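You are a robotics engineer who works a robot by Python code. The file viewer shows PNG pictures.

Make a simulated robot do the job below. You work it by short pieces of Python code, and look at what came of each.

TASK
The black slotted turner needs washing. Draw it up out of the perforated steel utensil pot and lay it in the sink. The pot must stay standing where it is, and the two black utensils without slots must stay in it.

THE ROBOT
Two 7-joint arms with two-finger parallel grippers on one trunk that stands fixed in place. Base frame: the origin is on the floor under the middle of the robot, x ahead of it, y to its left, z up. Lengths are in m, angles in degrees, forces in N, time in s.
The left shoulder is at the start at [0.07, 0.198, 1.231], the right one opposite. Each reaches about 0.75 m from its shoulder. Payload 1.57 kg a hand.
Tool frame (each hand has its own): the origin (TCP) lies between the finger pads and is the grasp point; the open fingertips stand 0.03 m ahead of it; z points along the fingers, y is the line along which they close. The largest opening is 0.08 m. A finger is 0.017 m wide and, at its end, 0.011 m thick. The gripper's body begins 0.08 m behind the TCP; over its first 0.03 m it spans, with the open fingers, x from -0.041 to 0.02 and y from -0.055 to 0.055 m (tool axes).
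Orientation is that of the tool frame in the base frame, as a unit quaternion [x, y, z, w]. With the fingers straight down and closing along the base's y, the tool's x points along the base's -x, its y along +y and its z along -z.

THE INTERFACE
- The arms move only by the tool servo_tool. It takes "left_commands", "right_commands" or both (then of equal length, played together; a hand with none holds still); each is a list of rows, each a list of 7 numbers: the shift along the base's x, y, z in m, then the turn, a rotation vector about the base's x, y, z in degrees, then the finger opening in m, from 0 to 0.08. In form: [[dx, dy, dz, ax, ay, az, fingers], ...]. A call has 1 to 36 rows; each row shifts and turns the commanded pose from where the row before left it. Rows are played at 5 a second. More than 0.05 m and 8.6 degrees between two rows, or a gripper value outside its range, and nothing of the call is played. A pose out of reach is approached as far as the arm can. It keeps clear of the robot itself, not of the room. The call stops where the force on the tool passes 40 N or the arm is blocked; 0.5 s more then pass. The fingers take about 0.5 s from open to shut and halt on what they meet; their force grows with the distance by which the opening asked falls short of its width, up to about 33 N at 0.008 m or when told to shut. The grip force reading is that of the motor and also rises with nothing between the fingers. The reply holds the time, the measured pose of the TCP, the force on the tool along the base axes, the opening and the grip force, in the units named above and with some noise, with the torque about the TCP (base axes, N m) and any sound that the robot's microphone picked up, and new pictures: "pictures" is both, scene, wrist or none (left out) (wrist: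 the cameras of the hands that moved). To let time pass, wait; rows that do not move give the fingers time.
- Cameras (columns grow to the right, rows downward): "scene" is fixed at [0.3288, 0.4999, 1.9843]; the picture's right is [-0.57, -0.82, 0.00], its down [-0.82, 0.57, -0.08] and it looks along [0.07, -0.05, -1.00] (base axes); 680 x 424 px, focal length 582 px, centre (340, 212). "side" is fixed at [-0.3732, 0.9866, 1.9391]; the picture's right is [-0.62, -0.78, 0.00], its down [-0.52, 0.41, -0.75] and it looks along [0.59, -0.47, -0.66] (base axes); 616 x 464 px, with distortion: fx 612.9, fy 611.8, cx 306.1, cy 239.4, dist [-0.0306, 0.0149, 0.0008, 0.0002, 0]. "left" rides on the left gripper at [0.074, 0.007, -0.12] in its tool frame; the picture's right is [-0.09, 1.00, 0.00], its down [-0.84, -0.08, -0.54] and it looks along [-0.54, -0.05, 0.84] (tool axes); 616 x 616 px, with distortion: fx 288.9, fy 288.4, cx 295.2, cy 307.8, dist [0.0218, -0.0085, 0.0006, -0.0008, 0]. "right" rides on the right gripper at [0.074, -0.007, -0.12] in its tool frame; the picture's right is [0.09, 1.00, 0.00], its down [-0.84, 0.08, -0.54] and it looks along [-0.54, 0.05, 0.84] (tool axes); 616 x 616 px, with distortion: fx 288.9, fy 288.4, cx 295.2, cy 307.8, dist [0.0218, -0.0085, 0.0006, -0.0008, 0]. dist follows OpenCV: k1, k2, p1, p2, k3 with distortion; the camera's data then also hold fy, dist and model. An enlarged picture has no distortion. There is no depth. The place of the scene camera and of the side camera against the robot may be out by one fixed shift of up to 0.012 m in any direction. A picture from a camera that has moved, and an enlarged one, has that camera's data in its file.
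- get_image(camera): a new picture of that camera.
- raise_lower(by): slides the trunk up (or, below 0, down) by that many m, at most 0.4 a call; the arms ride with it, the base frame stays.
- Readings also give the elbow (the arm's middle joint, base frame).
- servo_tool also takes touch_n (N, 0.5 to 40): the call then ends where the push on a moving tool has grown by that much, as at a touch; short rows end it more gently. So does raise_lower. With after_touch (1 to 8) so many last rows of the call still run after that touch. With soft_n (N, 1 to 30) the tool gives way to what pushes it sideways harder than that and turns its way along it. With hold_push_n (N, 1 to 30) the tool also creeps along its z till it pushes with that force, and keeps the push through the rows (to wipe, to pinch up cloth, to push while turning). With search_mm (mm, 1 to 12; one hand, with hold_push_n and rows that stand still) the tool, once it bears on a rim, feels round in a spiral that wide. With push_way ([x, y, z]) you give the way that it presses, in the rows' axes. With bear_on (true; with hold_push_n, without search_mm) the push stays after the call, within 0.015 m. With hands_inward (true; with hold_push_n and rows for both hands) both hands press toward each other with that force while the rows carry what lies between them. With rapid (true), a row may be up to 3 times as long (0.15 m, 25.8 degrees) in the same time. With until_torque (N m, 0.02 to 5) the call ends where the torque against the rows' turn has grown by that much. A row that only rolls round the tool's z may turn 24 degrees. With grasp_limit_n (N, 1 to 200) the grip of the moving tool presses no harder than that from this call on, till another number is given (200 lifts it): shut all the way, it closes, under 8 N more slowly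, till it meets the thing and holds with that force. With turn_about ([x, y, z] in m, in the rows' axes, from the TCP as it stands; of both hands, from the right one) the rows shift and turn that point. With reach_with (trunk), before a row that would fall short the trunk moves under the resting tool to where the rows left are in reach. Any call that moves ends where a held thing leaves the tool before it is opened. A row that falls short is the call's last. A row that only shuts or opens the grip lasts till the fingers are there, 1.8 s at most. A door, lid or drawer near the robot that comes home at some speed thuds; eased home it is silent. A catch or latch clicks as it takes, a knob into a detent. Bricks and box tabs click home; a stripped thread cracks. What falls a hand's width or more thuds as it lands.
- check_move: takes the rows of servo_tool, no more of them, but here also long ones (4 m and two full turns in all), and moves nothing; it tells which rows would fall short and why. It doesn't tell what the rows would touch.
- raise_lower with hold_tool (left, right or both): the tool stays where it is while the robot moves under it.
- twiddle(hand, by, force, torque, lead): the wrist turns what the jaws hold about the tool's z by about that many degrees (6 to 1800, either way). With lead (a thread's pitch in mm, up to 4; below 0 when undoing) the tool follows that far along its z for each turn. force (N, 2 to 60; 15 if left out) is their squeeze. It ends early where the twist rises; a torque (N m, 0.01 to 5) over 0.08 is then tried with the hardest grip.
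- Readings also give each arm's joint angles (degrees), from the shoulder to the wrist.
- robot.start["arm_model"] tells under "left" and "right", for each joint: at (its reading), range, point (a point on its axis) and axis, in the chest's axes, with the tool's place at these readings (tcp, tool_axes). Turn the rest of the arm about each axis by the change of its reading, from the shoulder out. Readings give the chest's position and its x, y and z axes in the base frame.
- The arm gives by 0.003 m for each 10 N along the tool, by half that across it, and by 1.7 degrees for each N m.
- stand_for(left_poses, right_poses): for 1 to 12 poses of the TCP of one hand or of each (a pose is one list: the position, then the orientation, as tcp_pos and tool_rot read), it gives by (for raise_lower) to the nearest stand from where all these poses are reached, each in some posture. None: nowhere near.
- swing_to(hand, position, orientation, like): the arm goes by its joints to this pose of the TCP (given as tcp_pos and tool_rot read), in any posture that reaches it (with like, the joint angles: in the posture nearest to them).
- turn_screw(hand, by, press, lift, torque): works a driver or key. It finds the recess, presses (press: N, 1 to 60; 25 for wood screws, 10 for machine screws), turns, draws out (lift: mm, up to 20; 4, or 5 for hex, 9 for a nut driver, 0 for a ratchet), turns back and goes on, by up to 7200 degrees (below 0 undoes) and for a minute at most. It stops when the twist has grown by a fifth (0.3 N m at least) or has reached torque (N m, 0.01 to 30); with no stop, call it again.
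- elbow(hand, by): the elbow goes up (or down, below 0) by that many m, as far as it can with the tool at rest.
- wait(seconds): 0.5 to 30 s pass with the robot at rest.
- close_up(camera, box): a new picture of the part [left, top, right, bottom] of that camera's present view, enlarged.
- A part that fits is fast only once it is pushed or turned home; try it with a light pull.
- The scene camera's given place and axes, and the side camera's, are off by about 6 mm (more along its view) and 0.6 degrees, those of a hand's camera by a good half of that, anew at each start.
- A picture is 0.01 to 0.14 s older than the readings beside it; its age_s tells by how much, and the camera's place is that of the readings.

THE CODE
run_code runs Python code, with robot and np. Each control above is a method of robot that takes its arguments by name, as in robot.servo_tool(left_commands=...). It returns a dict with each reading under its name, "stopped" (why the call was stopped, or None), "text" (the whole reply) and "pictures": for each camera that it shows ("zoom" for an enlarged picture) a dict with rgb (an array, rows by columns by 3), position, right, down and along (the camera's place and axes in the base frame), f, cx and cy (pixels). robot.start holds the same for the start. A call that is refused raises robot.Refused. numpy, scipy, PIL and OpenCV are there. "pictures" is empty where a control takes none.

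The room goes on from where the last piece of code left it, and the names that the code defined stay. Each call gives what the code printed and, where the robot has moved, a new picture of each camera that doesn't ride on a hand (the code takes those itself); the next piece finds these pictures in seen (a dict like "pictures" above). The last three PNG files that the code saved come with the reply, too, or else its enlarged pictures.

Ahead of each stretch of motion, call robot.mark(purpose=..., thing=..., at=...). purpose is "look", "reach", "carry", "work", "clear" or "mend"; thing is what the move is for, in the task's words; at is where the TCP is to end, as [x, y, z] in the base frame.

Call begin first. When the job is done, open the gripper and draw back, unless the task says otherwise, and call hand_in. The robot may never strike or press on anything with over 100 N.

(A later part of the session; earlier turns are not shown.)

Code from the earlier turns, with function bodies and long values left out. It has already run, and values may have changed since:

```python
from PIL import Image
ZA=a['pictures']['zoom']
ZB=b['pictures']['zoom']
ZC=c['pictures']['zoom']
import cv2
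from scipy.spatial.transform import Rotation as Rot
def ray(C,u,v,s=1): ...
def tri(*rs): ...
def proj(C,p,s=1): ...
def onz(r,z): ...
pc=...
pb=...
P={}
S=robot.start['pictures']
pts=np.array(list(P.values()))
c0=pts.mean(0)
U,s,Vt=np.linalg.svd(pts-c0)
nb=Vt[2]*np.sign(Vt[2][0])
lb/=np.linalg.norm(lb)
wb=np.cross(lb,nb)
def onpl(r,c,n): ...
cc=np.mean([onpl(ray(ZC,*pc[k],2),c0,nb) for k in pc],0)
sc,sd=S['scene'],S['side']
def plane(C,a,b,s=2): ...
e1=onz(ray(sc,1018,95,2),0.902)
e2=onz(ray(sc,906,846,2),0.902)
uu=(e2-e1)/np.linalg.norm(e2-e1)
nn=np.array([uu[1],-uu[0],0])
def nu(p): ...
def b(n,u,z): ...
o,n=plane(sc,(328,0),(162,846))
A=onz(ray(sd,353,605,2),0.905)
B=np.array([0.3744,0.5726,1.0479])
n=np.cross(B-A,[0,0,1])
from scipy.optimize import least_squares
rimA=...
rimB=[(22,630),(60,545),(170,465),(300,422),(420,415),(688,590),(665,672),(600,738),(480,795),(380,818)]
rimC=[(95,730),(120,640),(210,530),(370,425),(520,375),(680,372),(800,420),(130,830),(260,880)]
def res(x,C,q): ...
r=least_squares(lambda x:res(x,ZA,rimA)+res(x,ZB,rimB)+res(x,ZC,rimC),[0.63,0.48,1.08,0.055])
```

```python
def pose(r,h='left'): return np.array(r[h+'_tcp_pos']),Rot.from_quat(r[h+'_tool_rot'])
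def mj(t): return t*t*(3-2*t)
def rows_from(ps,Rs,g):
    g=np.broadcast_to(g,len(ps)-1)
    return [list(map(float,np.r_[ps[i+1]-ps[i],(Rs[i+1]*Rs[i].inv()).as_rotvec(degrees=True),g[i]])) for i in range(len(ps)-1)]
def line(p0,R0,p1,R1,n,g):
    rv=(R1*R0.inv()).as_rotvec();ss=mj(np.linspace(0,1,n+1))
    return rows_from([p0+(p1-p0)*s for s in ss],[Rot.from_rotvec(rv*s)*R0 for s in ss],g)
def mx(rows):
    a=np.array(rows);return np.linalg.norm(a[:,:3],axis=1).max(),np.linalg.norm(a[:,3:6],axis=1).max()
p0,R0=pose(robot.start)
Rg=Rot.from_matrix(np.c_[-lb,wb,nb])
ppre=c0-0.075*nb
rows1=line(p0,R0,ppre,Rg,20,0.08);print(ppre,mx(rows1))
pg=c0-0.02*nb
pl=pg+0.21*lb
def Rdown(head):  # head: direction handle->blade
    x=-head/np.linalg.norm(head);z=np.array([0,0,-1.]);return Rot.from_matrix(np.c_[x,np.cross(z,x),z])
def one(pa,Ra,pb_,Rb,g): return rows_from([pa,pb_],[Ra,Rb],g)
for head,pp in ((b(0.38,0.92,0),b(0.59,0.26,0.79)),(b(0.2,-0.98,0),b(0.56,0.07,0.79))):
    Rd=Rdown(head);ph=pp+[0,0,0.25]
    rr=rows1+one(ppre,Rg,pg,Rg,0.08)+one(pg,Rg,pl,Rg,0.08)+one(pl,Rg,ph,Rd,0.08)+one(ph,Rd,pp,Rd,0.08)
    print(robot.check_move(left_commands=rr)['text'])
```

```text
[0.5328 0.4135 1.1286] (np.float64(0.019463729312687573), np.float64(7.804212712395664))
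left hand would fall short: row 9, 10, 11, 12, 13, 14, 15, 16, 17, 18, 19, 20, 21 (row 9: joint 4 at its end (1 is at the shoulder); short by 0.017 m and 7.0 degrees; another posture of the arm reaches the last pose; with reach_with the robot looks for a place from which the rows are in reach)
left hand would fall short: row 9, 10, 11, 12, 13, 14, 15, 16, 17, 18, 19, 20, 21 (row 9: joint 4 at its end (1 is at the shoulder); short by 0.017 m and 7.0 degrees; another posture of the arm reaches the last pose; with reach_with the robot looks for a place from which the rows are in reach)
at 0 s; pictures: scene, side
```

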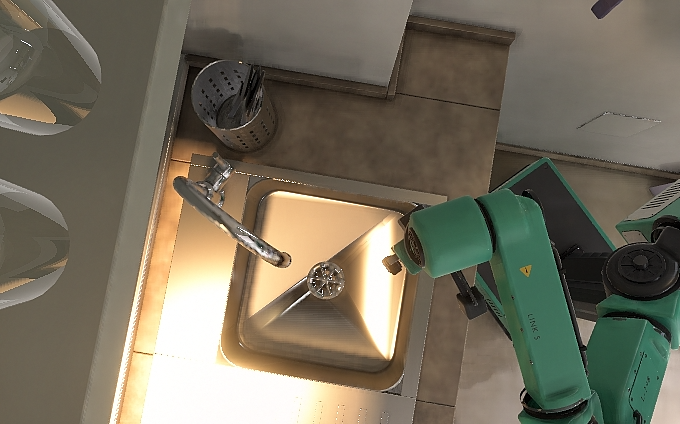

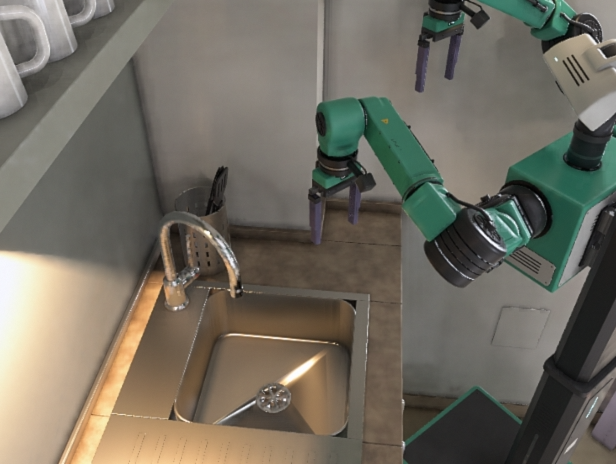

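```python
AM=robot.start['arm_model']['left']
def fk(q,chest=np.array([0.0011,0.0011,1.2305])):
    Rm=np.eye(3);t=np.zeros(3);pts=[]
    for i in range(7):
        a=np.array(AM['axis'][i]);p=np.array(AM['point'][i])
        pts.append(Rm@p+t+chest)
        Ri=Rot.from_rotvec(a/np.linalg.norm(a)*np.radians(q[i]-AM['at'][i])).as_matrix()
        t=t+Rm@(p-Ri@p);Rm=Rm@Ri
    return Rm@np.array(AM['tcp'])+t+chest,Rm@np.array(AM['tool_axes']).T,np.array(pts)
q0=np.array(robot.start['left_joint angles'])
for j4 in (2,60,90,121,135,144):
    q=q0.copy();q[3]=j4;p=fk(q)[2];print(j4,np.linalg.norm(p[5]-p[1]))
def wline(p0,R0,p1,R1,n,bulge=np.zeros(3)):
    rv=(R1*R0.inv()).as_rotvec();ss=mj(np.linspace(0,1,n+1))
    Rs=[Rot.from_rotvec(rv*s)*R0 for s in ss]
    w0=p0-0.21*R0.apply([0,0,1]);w1=p1-0.21*R1.apply([0,0,1])
    return [w0+(w1-w0)*s+bulge*4*s*(1-s)+0.21*R.apply([0,0,1]) for s,R in zip(ss,Rs)],Rs
ps1,Rs1=wline(p0,R0,ppre,Rg,20)
rows1=rows_from(ps1,Rs1,0.08);print(mx(rows1))
for p in ps1[::2]: print(p,nu(p))
for head,pp in ((b(0.38,0.92,0),b(0.59,0.26,0.79)),(b(0.2,-0.98,0),b(0.56,0.07,0.79))):
    Rd=Rdown(head);ph=pp+[0,0,0.25]
    rr=rows1+one(ppre,Rg,pg,Rg,0.08)+one(pg,Rg,pl,Rg,0.08)+rows_from(*wline(pl,Rg,ph,Rd,10),0.08)+one(ph,Rd,pp,Rd,0.08)
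    print(robot.check_move(left_commands=rr)['text'])
```

```text
2 0.539631746897423
60 0.5152145112945045
90 0.45080489045541583
121 0.3528137426608469
135 0.30009955353377404
144 0.26405715802937163
(np.float64(0.027683940499998408), np.float64(7.804212712395664))
[0.2858 0.4019 1.2102] [0.4869 0.078  1.2102]
[0.2978 0.4022 1.2012] [0.4956 0.0697 1.2012]
[0.3301 0.4036 1.1795] [0.5192 0.0476 1.1795]
[0.3758 0.4068 1.1542] [0.5535 0.0173 1.1542]
[0.4261 0.4115 1.1336] [ 0.5922 -0.0153  1.1336]
[0.472  0.4165 1.1222] [ 0.6279 -0.0445  1.1222]
[0.5062 0.4199 1.1196] [ 0.6543 -0.0665  1.1196]
[0.5259 0.4203 1.1222] [ 0.6684 -0.0802  1.1222]
[0.5332 0.418  1.1257] [ 0.6719 -0.087   1.1257]
[0.5336 0.4149 1.128 ] [ 0.67   -0.0895  1.128 ]
[0.5328 0.4135 1.1286] [ 0.6684 -0.09    1.1286]
every row is in reach
every row is in reach
at 0 s; pictures: scene, side
```

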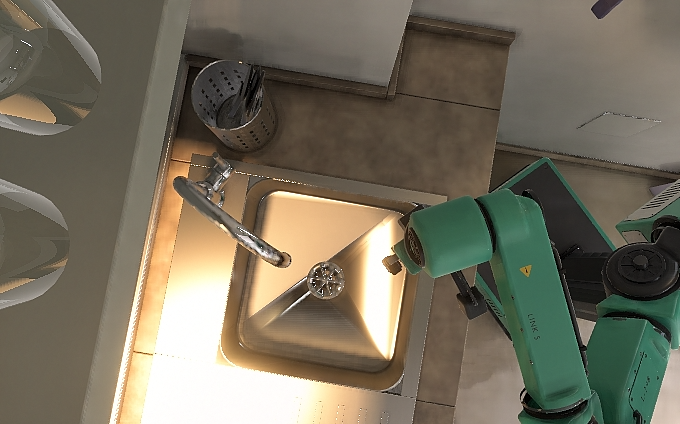

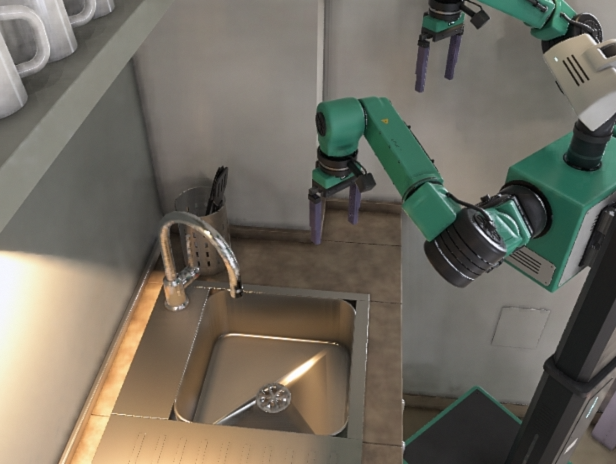

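```python
ps1,Rs1=wline(p0,R0,ppre,Rg,20,bulge=b(-0.012,0.004,0))
rows1=rows_from(ps1,Rs1,0.08)
t=robot.check_move(left_commands=rows1)['text'];print(t)
assert 'every row' in t
robot.mark(purpose='reach',thing='black slotted turner',at=[float(x) for x in pg])
r=robot.servo_tool(left_commands=rows1,pictures='wrist');print(r['text'])
L1=robot.get_image(camera='left')['pictures']['left']
def show(Z,n,s=2,gam=0.6):
    im=(255*(Z['rgb']/255.)**gam).astype(np.uint8)
    Image.fromarray(im).resize((im.shape[1]*s,im.shape[0]*s),Image.LANCZOS).save(n+'.png')
show(L1,'a')
print(proj(L1,c0))
```

```text
every row is in reach
time: 5.1
left_tcp_pos: [0.5321, 0.4144, 1.1304]
left_tool_rot: [-0.188, 0.612, 0.241, 0.729]
left_contact_force: [-0.1, 0.1, -0.2]
left_torque: [0.01, 0.01, -0.04]
left_opening: 0.08
left_gripper_force: 0.1
left_joint angles: [28.5, 76.5, -58.9, 108.2, -41.1, -74.4, 116.8]
left_elbow: [0.121, 0.4374, 1.1675]
right_tcp_pos: [0.3882, 0.0445, 1.3587]
right_tool_rot: [0.0, 1.0, 0.0, -0.001]
right_contact_force: [0.3, -0.1, -0.5]
right_torque: [-0.01, 0.02, 0.03]
right_opening: 0.08
right_gripper_force: 0.2
right_joint angles: [143.8, -3.0, -93.0, 53.6, 139.7, -114.9, 66.7]
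right_elbow: [0.2181, -0.162, 1.4293]
left joints allow a turn about the tool's z of: [290.0, -60.0]
trunk travel left (down, up): [-0.804, 0.136]
chest position: [0.0027, 0.0026, 1.2312]
chest axes: [[1.0, 0.0, -0.0021], [0.0, 1.0, -0.0015], [0.0021, 0.0015, 1.0]]
[293.8123 243.4743]
at 5 s; pictures: scene, side, a.png
```

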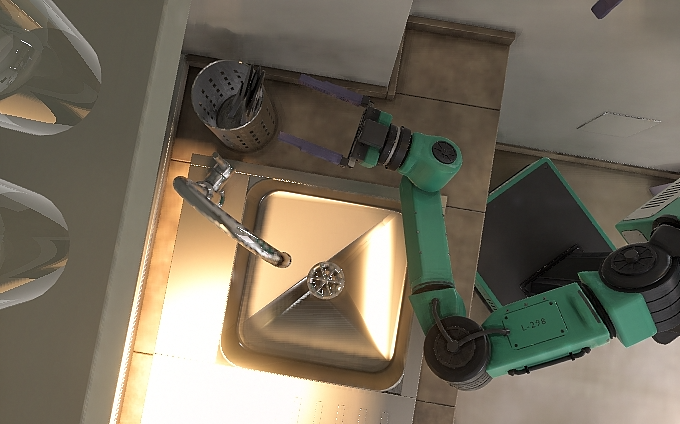

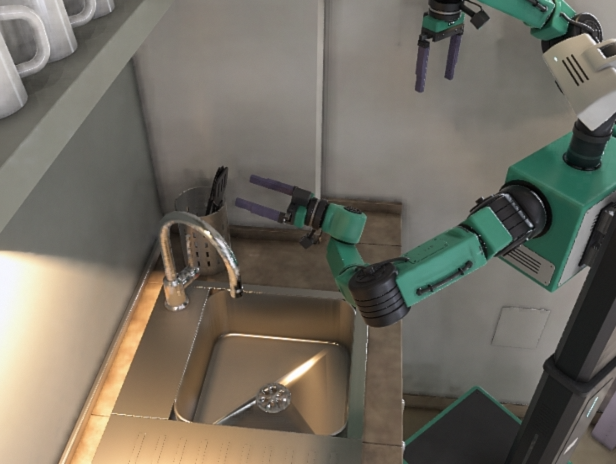

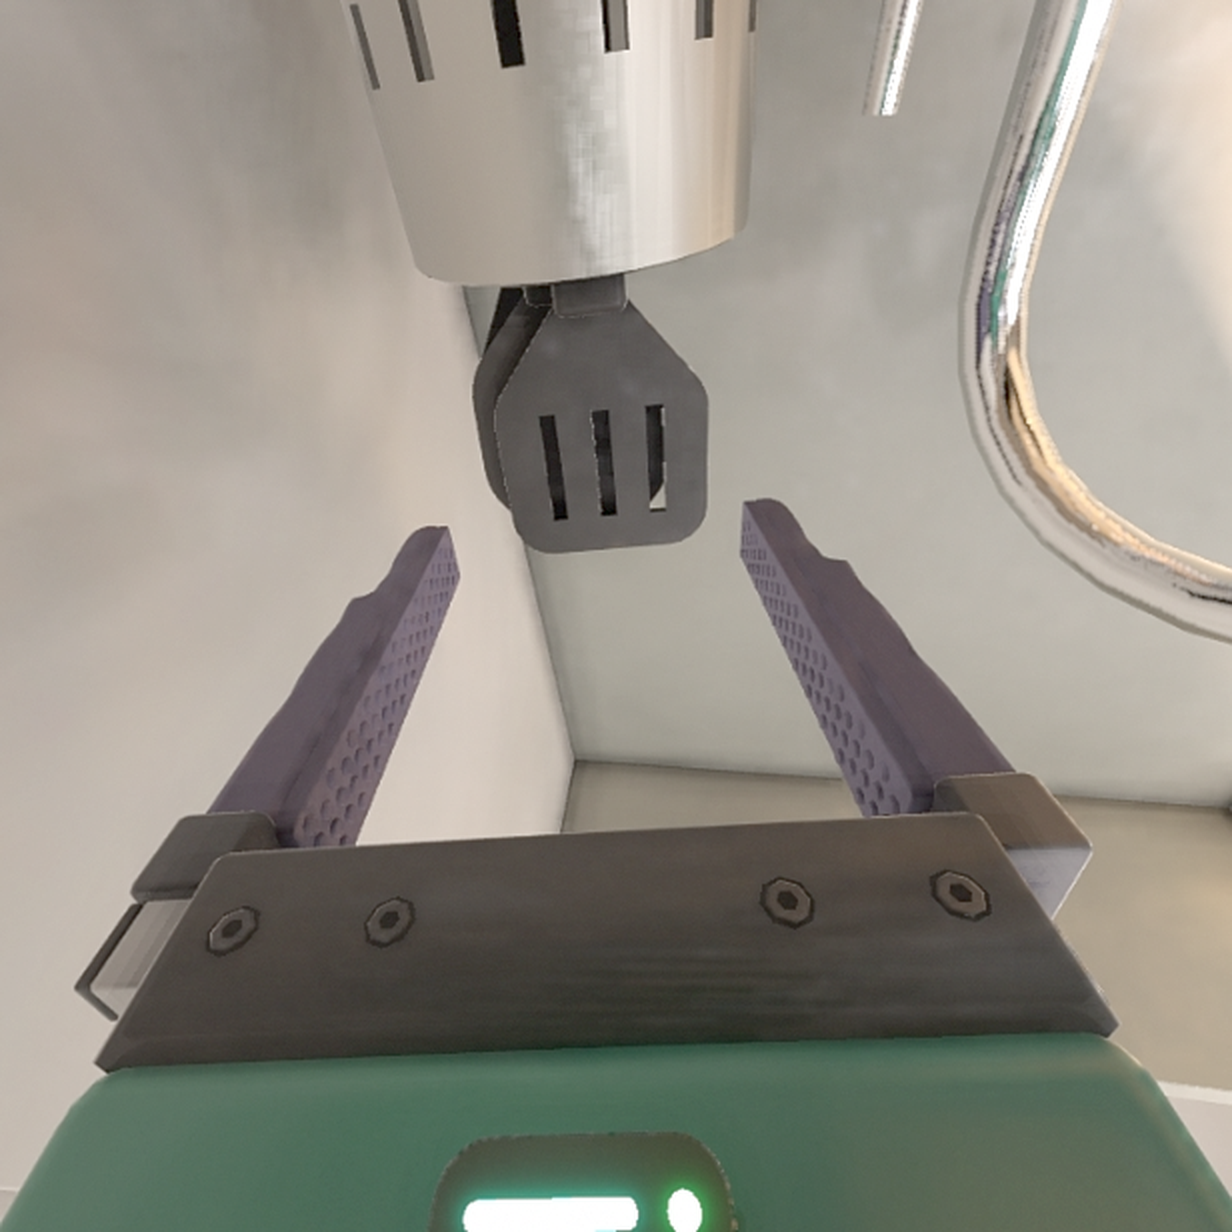

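```python
r1=r
ZL=robot.close_up(camera='left',box=[205,125,405,325])['pictures']['zoom']
ZA2=robot.close_up(camera='scene',box=[225,55,335,155])['pictures']['zoom']
ZB2=robot.close_up(camera='side',box=[195,155,285,225])['pictures']['zoom']
show(ZL,'a');show(ZA2,'b');show(ZB2,'c')
p1,R1=pose(r1)
for sx in (1,-1):
  for sy in (-1,1):
    p=p1+R1.apply([sx*0.0085,sy*0.04,0.03]);print(sx,sy,proj(ZL,p,2),proj(ZA2,p,2),proj(ZB2,p,2))
```

```text
1 -1 [124.0504 866.428 ] [837.2956 234.6806] [689.362  365.1018]
1 1 [990.6824 791.8799] [682.7113 651.9656] [519.5358 636.6273]
-1 -1 [ 162.5688 1024.9939] [847.6822 209.6284] [700.6335 286.5586]
-1 1 [983.7529 958.1571] [690.1558 634.8821] [529.8216 556.9266]
at 5 s; pictures: a.png, b.png, c.png
```

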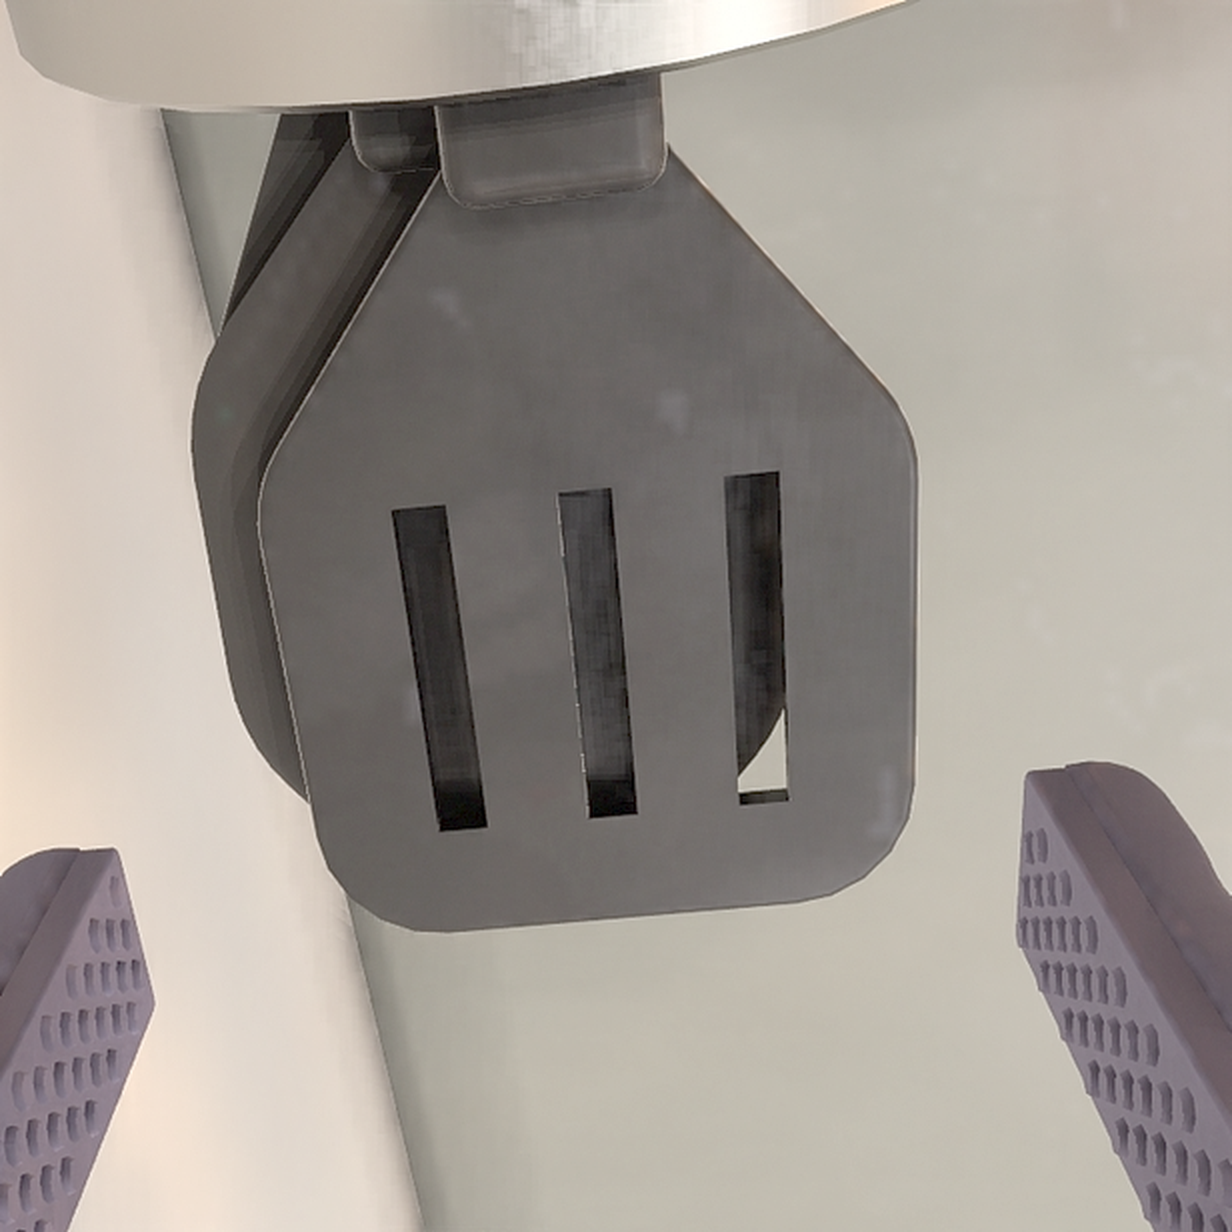

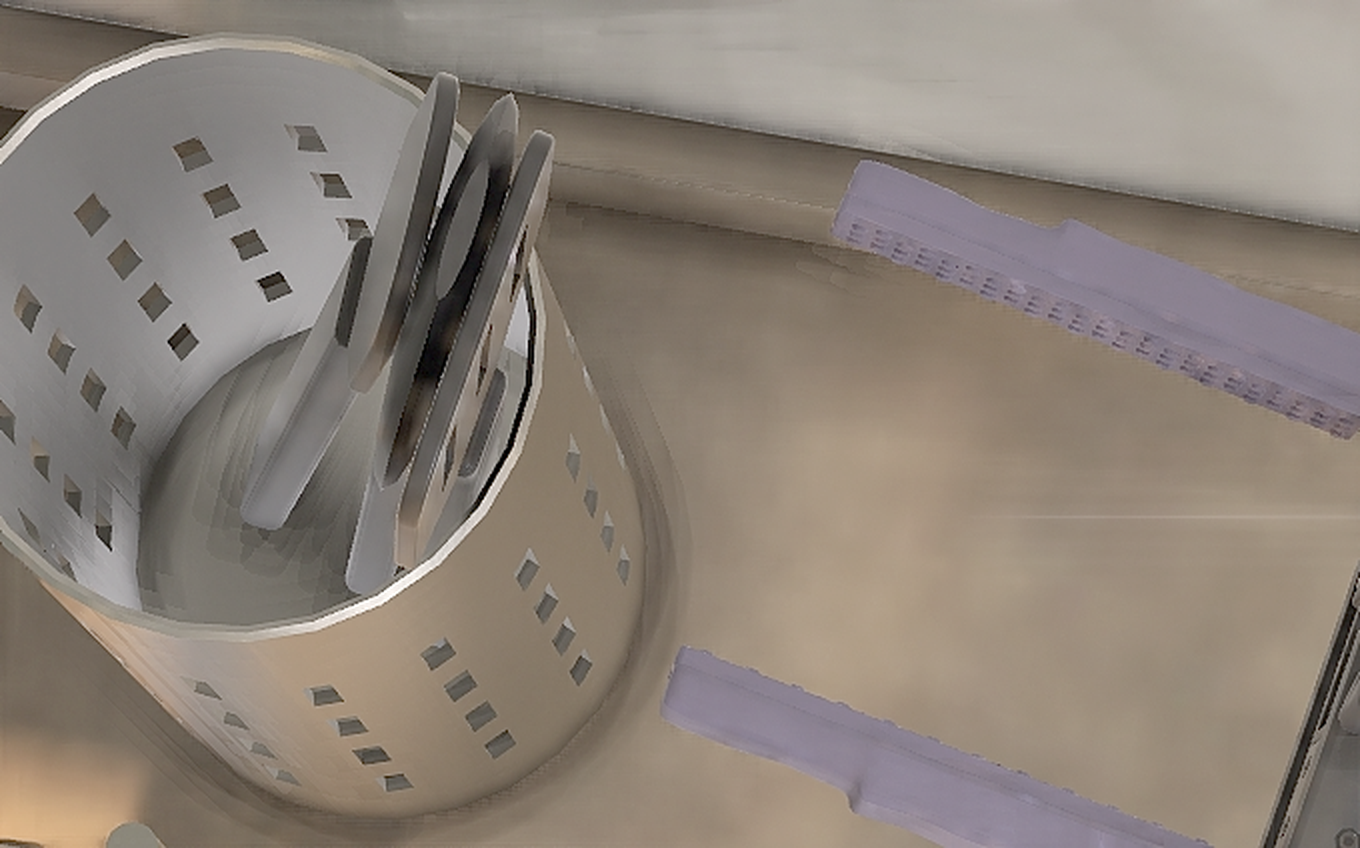

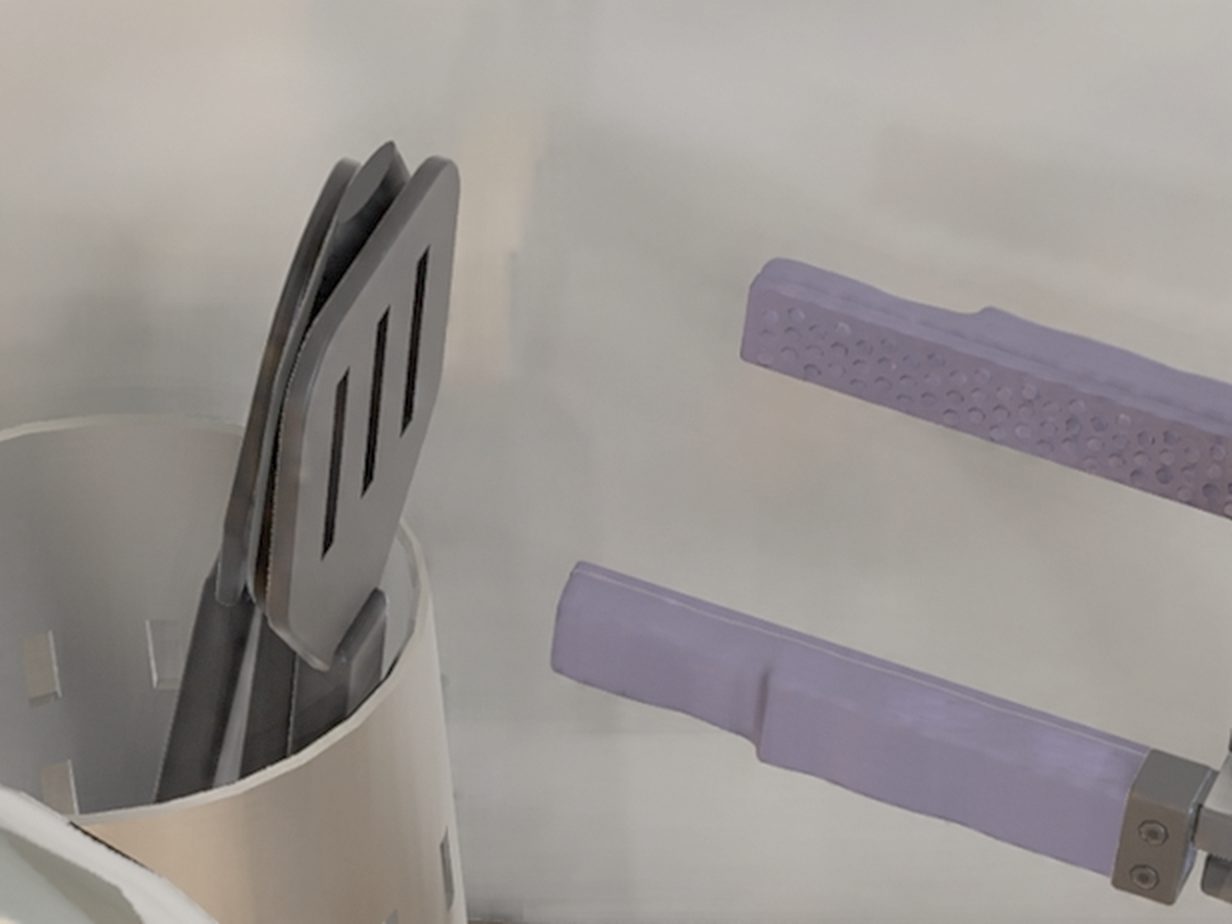

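```python
pL={'1b-':(391,511),'1b+':(445,505),'1t-':(440,831),'1t+':(488,827),'2b-':(557,493),'2b+':(611,488),'2t-':(589,818),'2t+':(637,814),'3b-':(724,477),'3b+':(779,471),'3t-':(739,805),'3t+':(789,801)}
pA={'1t-':(753,283),'1b+':(735,372),'2t-':(709,403),'2b+':(693,492),'3t-':(666,523),'3b+':(651,613)}
fL={(1,-1):(117,849),(-1,-1):(155,1003),(1,1):(1027,772),(-1,1):(1017,942)}
fA={(1,-1):(833,234),(-1,-1):(843,210),(-1,1):(686,646)}
fB={(1,-1):(741,358),(-1,-1):(751,283),(-1,1):(580,562)}
def adj(C,x):
    D=dict(C);Rr=Rot.from_rotvec(x[3:6])
    D['position']=C['position']+x[:3]
    for k in('right','down','along'):D[k]=Rr.apply(C[k])
    return D
def slot(k,x):
    sp,hl,hw=x[30:33]
    return np.array([-(hl if k[1]=='t' else -hl),(int(k[0])-2)*sp+(hw if k[2]=='+' else -hw),0])
wide=[((325,280),(274,398),(1145-616,146)),((446.5,196),(369.5,294),(1047.5-616,134))]
def resid(x):
    xa,xb,xc,xl=x[0:6],x[6:12],x[12:18],x[18:24]
    Rb=Rot.from_rotvec(x[27:30])*Rg;cb=c0+x[24:27];out=[]
    for C,xx,ob in((ZA,xa,pA),(ZB,xb,pb),(ZC,xc,pc),(ZL,xl,pL)):
        D=adj(C,xx)
        for k,q in ob.items(): out+=list((proj(D,cb+Rb.apply(slot(k,x)),2)-q)/2)
    for C,xx,ob in((ZA2,xa,fA),(ZB2,xb,fB),(ZL,xl,fL)):
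        D=adj(C,xx)
        for k,q in ob.items(): out+=list((proj(D,p1+R1.apply([k[0]*x[34],k[1]*x[33],0.03]),2)-q)/2)
    for i,w in enumerate(wide):
        for C,xx,q in zip((sc,sd,S['right']),(xa,xb,xc),w): out+=list((proj(adj(C,xx),x[35+3*i:38+3*i])-q)/1.0)
    for xx,sp,sr in((xa,.008,.007),(xb,.008,.007),(xc,.003,.005),(xl,.003,.005)): out+=list(xx[:3]/sp)+list(xx[3:]/sr)
    out+=[(x[33]-0.04)/0.002,(x[34]-0.0085)/0.0005]
    return np.array(out)
x0=np.zeros(41);x0[30:35]=[0.0176,0.0183,0.0027,0.04,0.0085];x0[35:]=[0.307,0.55,0.748,0.307,0.267,0.902]
f=least_squares(resid,x0,x_scale=0.01);X=f.x
print(np.sqrt(np.mean(f.fun**2)),np.abs(f.fun).max());print(X[:24].reshape(4,6));print(X[24:])
Rb=Rot.from_rotvec(X[27:30])*Rg;cb=c0+X[24:27]
print('blade in tool',R1.inv().apply(cb-p1),(R1.inv()*Rb).as_rotvec(degrees=True))
cov=np.linalg.inv(f.jac.T@f.jac);print('sd',np.sqrt(np.diag(cov))[24:30])
DL=adj(ZL,X[18:24]);DA=adj(ZA,X[0:6]);DB=adj(ZB,X[6:12])
nB=Rb.apply([0,0,1])
for q in [(260,520),(285,680),(312,810),(917,470),(917,640),(913,800),(450,932),(780,904),(440,170),(668,145),(480,207),(640,192)]:
    print(q,Rb.inv().apply(onpl(ray(DL,*q,2),cb,nB)-cb))
for q in [(193,430),(210,570),(238,710),(300,790)]:
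    print('spoon',q,Rb.inv().apply(onpl(ray(DL,*q,2),cb+0.009*nB,nB)-cb))
for nm,q,xx in [('turner back',(682,400),-0.033),('spoon tip',(735,118),-0.02),('spoon tip2',(575,610),-0.0),('third front',(668,110),-0.03)]:
    print(nm,Rb.inv().apply(onpl(ray(DA,*q,2),cb+Rb.apply([xx,0,0]),Rb.apply([1,0,0]))-cb))
DC=adj(ZC,X[12:18])
r=least_squares(lambda x:res(x,DA,rimA)+res(x,DB,rimB)+res(x,DC,rimC),[0.63,0.48,1.08,0.055]);print('rim',r.x,nu(r.x[:3]),np.std(r.fun));rim=r.x
print(cb,Rb.as_matrix())
```

```text
0.801448554422806 2.7504841852035042
[[ 0.0064 -0.0071  0.0022  0.0077  0.007  -0.0032]
 [ 0.0052  0.0035 -0.0053  0.0029 -0.0043 -0.0009]
 [-0.0045  0.0004  0.0024 -0.0045  0.0019  0.0024]
 [ 0.0031  0.001   0.0036  0.0005 -0.0032 -0.0056]]
[ 0.0011  0.0068 -0.0023 -0.0154 -0.0061  0.0069  0.018   0.0188  0.0027
  0.0408  0.0082  0.3082  0.5523  0.7464  0.3079  0.27    0.9016]
blade in tool [0.0051 0.0035 0.079 ] [-0.4939  0.4086 -0.5425]
sd [0.0002 0.0002 0.0002 0.0033 0.0038 0.0044]
(260, 520) [ 0.0192 -0.0353  0.    ]
(285, 680) [ 0.0013 -0.0359 -0.    ]
(312, 810) [-0.0147 -0.0356 -0.    ]
(917, 470) [0.0176 0.0355 0.    ]
(917, 640) [-0.0009  0.0357  0.    ]
(913, 800) [-0.0201  0.0354 -0.    ]
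(450, 932) [-0.0324 -0.0213 -0.    ]
(780, 904) [-0.0323  0.0194 -0.    ]
(440, 170) [ 0.0506 -0.0113 -0.    ]
(668, 145) [0.0506 0.0111 0.    ]
(480, 207) [ 0.047  -0.0078 -0.    ]
(640, 192) [0.0468 0.0081 0.    ]
spoon (193, 430) [ 0.0273 -0.0426  0.009 ]
spoon (210, 570) [ 0.012  -0.0439  0.009 ]
spoon (238, 710) [-0.0049 -0.044   0.009 ]
spoon (300, 790) [-0.0157 -0.0384  0.009 ]
turner back [-0.033   0.0019  0.0029]
spoon tip [-0.02   -0.0401  0.0098]
spoon tip2 [-0.      0.0276  0.0088]
third front [-0.03   -0.0351  0.0178]
rim [0.6422 0.496  1.0826 0.057 ] [ 0.8039 -0.1101  1.0826] 0.0006038607472178921
[0.5942 0.4629 1.1396] [[ 0.1341 -0.5875  0.7981]
 [ 0.1096  0.8092  0.5772]
 [-0.9849  0.0101  0.1729]]
at 5 s; pictures: none, as the robot has not moved
```

```python
pg=cb+Rb.apply([0.006,0,0.011-0.03])
d=R1.inv().apply(pg-p1);print(d)
n=7;ss=mj(np.linspace(0,1,n+1));sl=mj(np.clip(np.linspace(0,1,n+1)/0.6,0,1))
rv=(Rb*R1.inv()).as_rotvec()
ps=[p1+R1.apply([d[0]*a,d[1]*a,d[2]*s]) for s,a in zip(ss,sl)]
Rs=[Rot.from_rotvec(rv*a)*R1 for a in sl]
robot.mark(purpose='reach',thing='black slotted turner',at=[float(x) for x in pg])
r2=robot.servo_tool(left_commands=rows_from(ps,Rs,0.08));print(r2['text'])
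p2,R2=pose(r2);print(Rb.inv().apply(p2-cb),(Rb.inv()*R2).as_rotvec(degrees=True))
ZL3=robot.close_up(camera='left',box=[195,160,405,370])['pictures']['zoom']
ZA3=robot.close_up(camera='scene',box=[215,55,295,140])['pictures']['zoom']
ZB3=robot.close_up(camera='side',box=[185,155,255,225])['pictures']['zoom']
show(ZL3,'a');show(ZA3,'b');show(ZB3,'c')
```

```text
[0.011  0.0033 0.06  ]
time: 7.0
left_tcp_pos: [0.5794, 0.452, 1.1284]
left_tool_rot: [-0.193, 0.615, 0.242, 0.725]
left_contact_force: [-0.1, 0.3, -0.2]
left_torque: [-0.03, 0.03, 0.01]
left_opening: 0.08
left_gripper_force: 0.2
left_joint angles: [33.7, 69.9, -56.8, 92.9, -41.4, -63.2, 116.9]
left_elbow: [0.1422, 0.4252, 1.1493]
right_tcp_pos: [0.3884, 0.0444, 1.3588]
right_tool_rot: [0.0, 1.0, 0.0, -0.001]
right_contact_force: [0.0, -0.1, 0.0]
right_torque: [-0.02, 0.0, -0.04]
right_opening: 0.08
right_gripper_force: 0.0
right_joint angles: [143.9, -2.9, -93.0, 53.7, 139.7, -114.8, 66.7]
right_elbow: [0.217, -0.1608, 1.4331]
left joints allow a turn about the tool's z of: [300.0, -130.0]
trunk travel left (down, up): [-0.804, 0.136]
chest position: [0.003, 0.0027, 1.2312]
chest axes: [[1.0, 0.0, -0.0024], [0.0, 1.0, -0.0015], [0.0024, 0.0015, 1.0]]
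[ 0.0079 -0.0003 -0.02  ] [-0.0002  0.2374  0.4514]
at 7 s; pictures: scene, side, a.png, b.png, c.png
```

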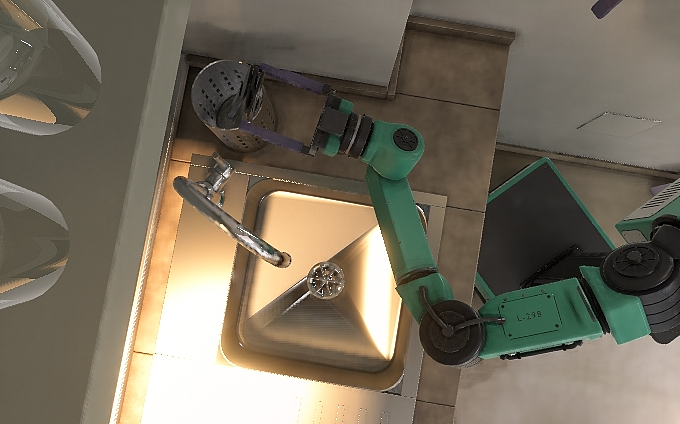

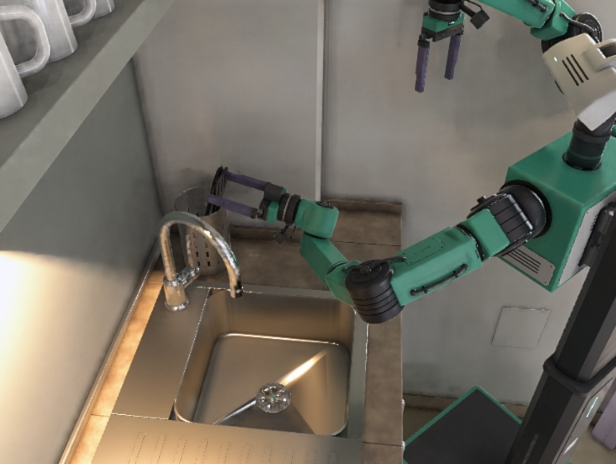

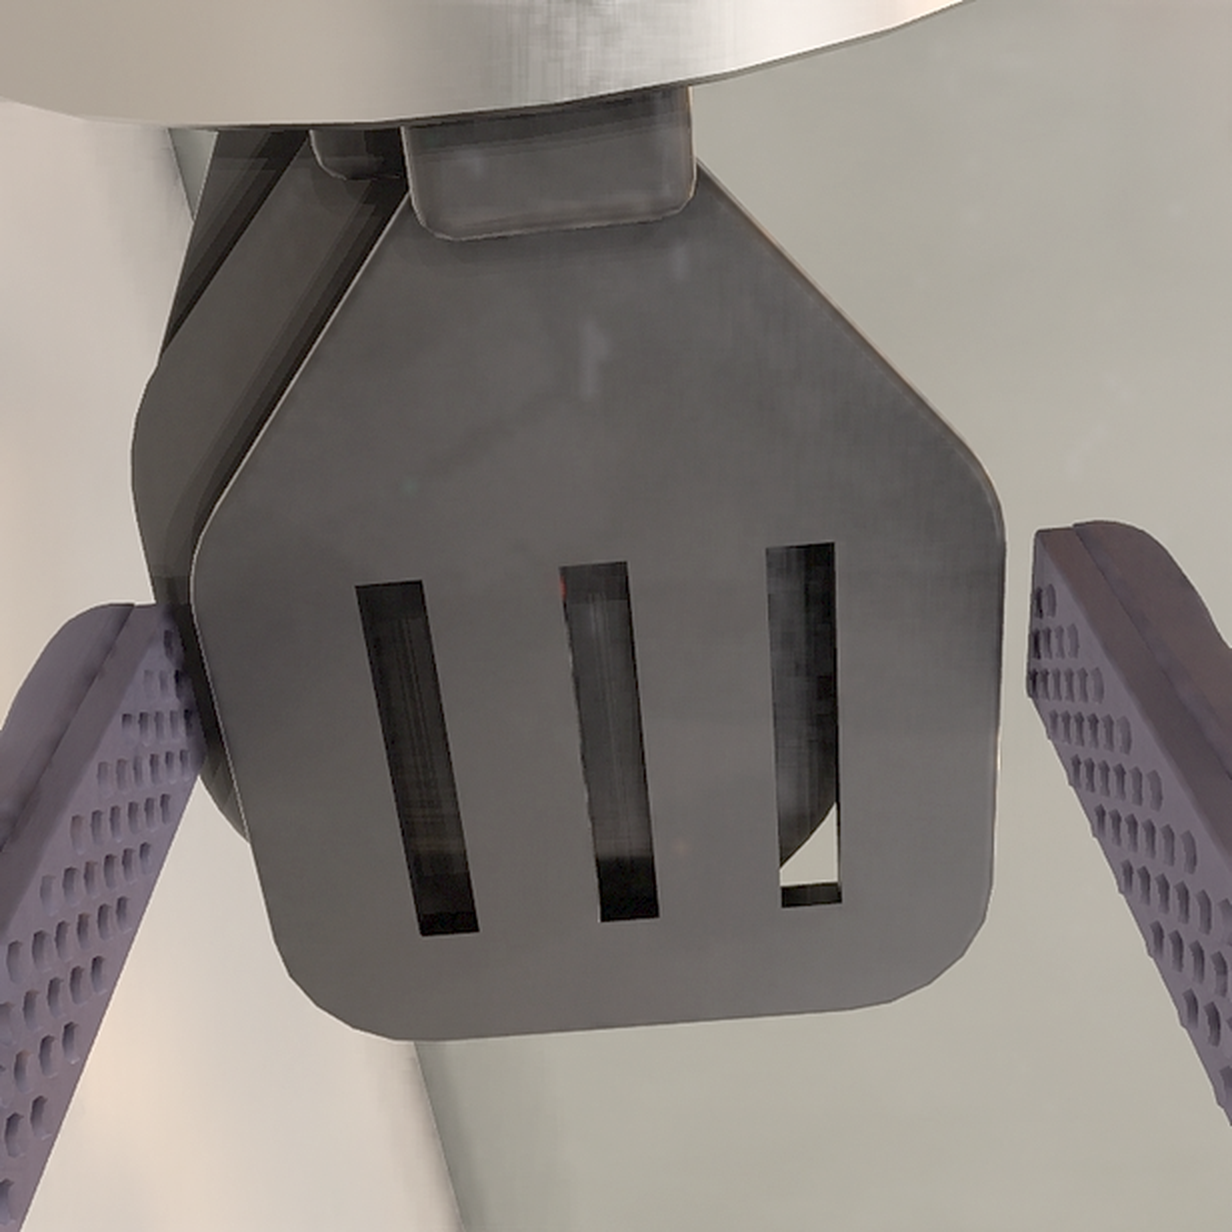

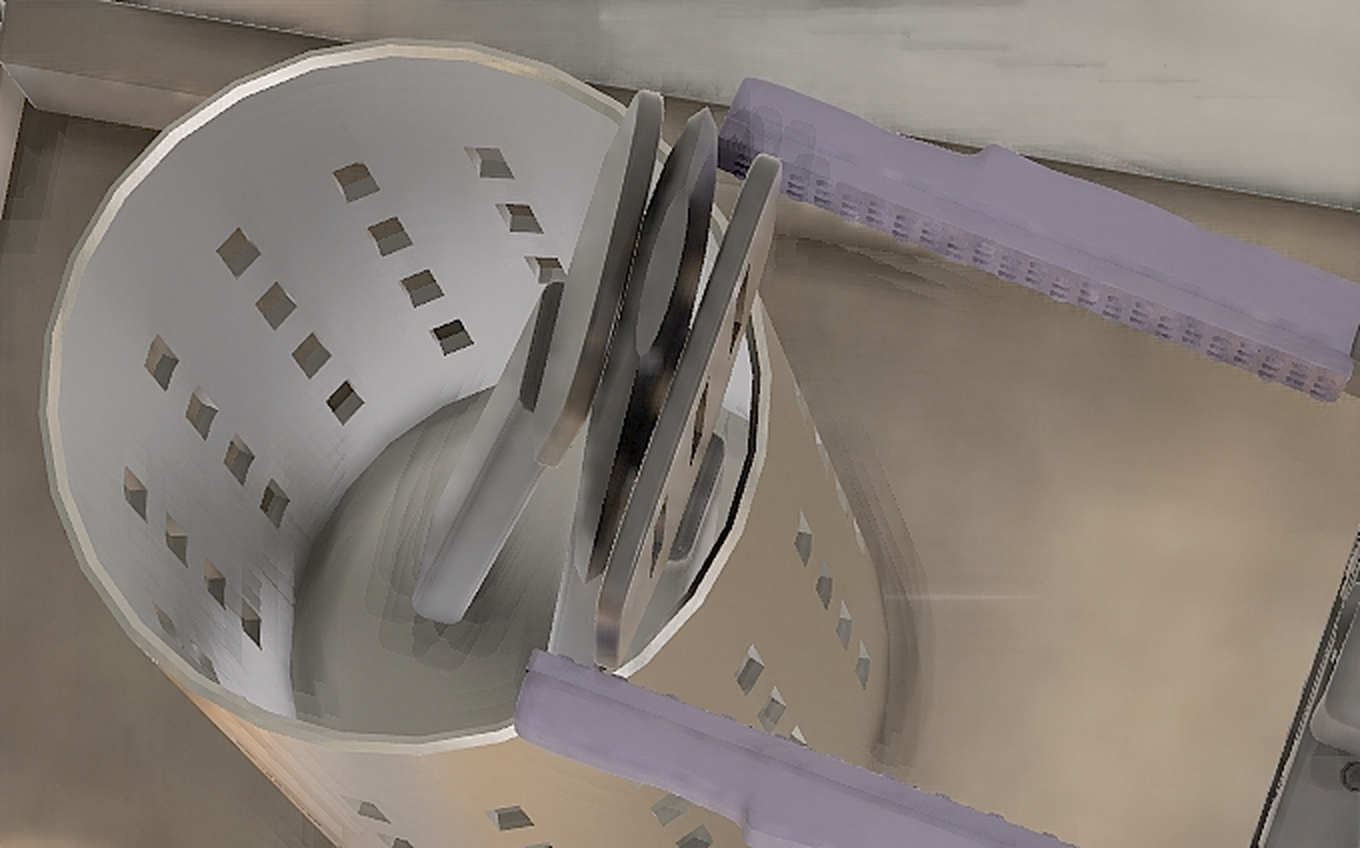

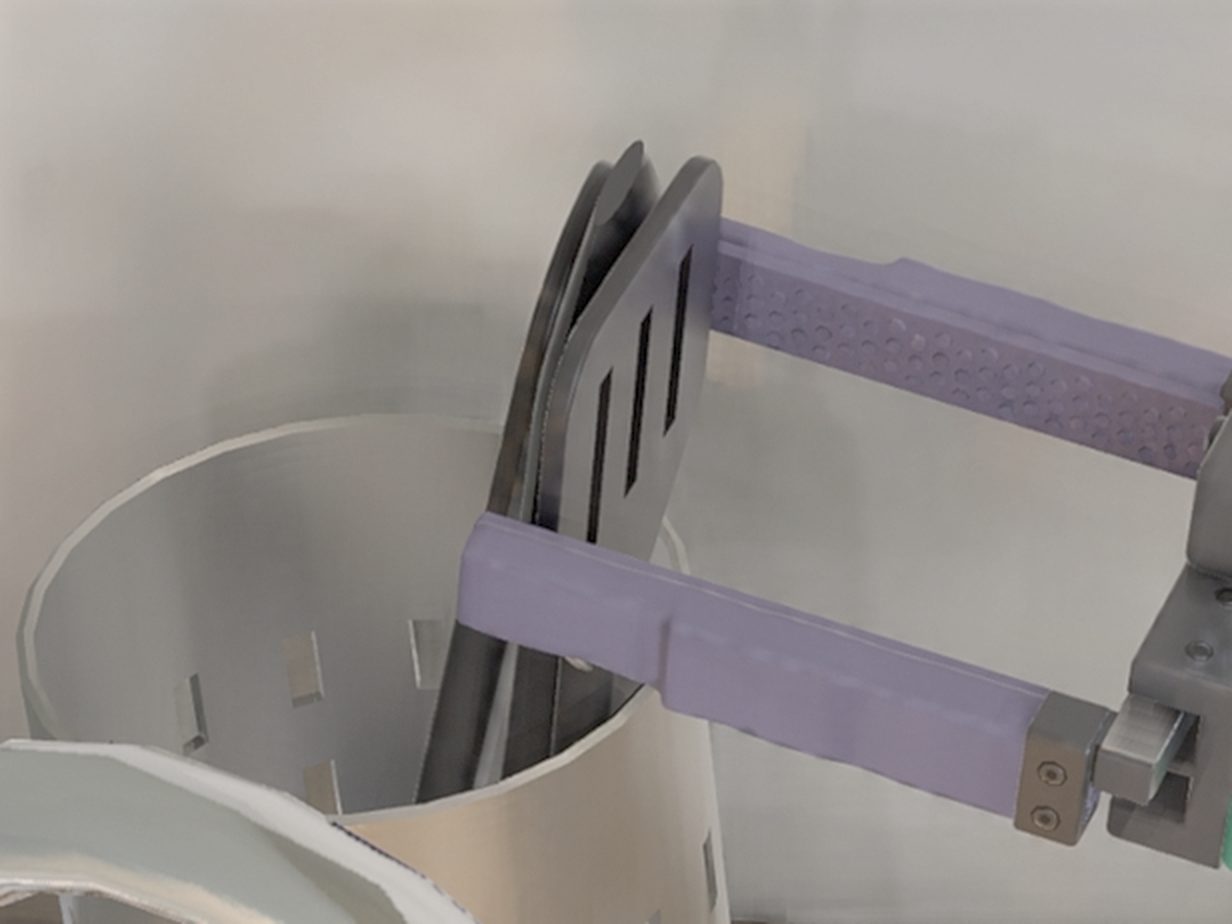

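```python
r3=robot.servo_tool(left_commands=[[0,0,0,0,0,0,0.06],[0,0,0,0,0,0,0.06]]);print(r3['text'])
ZL4=robot.close_up(camera='left',box=[195,160,405,370])['pictures']['zoom']
ZA4=robot.close_up(camera='scene',box=[215,55,295,140])['pictures']['zoom']
show(ZL4,'a');show(ZA4,'b')
```

```text
time: 7.8
left_tcp_pos: [0.5795, 0.4515, 1.128]
left_tool_rot: [-0.196, 0.612, 0.24, 0.727]
left_contact_force: [0.0, -0.2, 0.2]
left_mean force: [0.1, -0.06, -0.14]
left_torque: [-0.02, -0.04, -0.03]
left_opening: 0.0708
left_gripper_force: 33.0
left_joint angles: [33.7, 69.6, -56.8, 92.7, -41.6, -63.4, 117.5]
left_elbow: [0.1445, 0.4216, 1.1495]
right_tcp_pos: [0.3883, 0.0445, 1.3587]
right_tool_rot: [0.0, 1.0, 0.0, -0.001]
right_contact_force: [0.2, -0.2, -1.0]
right_mean force: [-0.4, -0.12, 0.09]
right_torque: [-0.01, -0.01, 0.0]
right_opening: 0.08
right_gripper_force: 0.0
right_joint angles: [143.9, -2.9, -93.0, 53.7, 139.7, -114.9, 66.7]
right_elbow: [0.217, -0.1608, 1.4331]
left joints allow a turn about the tool's z of: [300.0, -130.0]
trunk travel left (down, up): [-0.804, 0.136]
chest position: [0.0029, 0.0027, 1.2312]
chest axes: [[1.0, 0.0, -0.0023], [0.0, 1.0, -0.0015], [0.0023, 0.0015, 1.0]]
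at 8 s; pictures: scene, side, a.png, b.png
```

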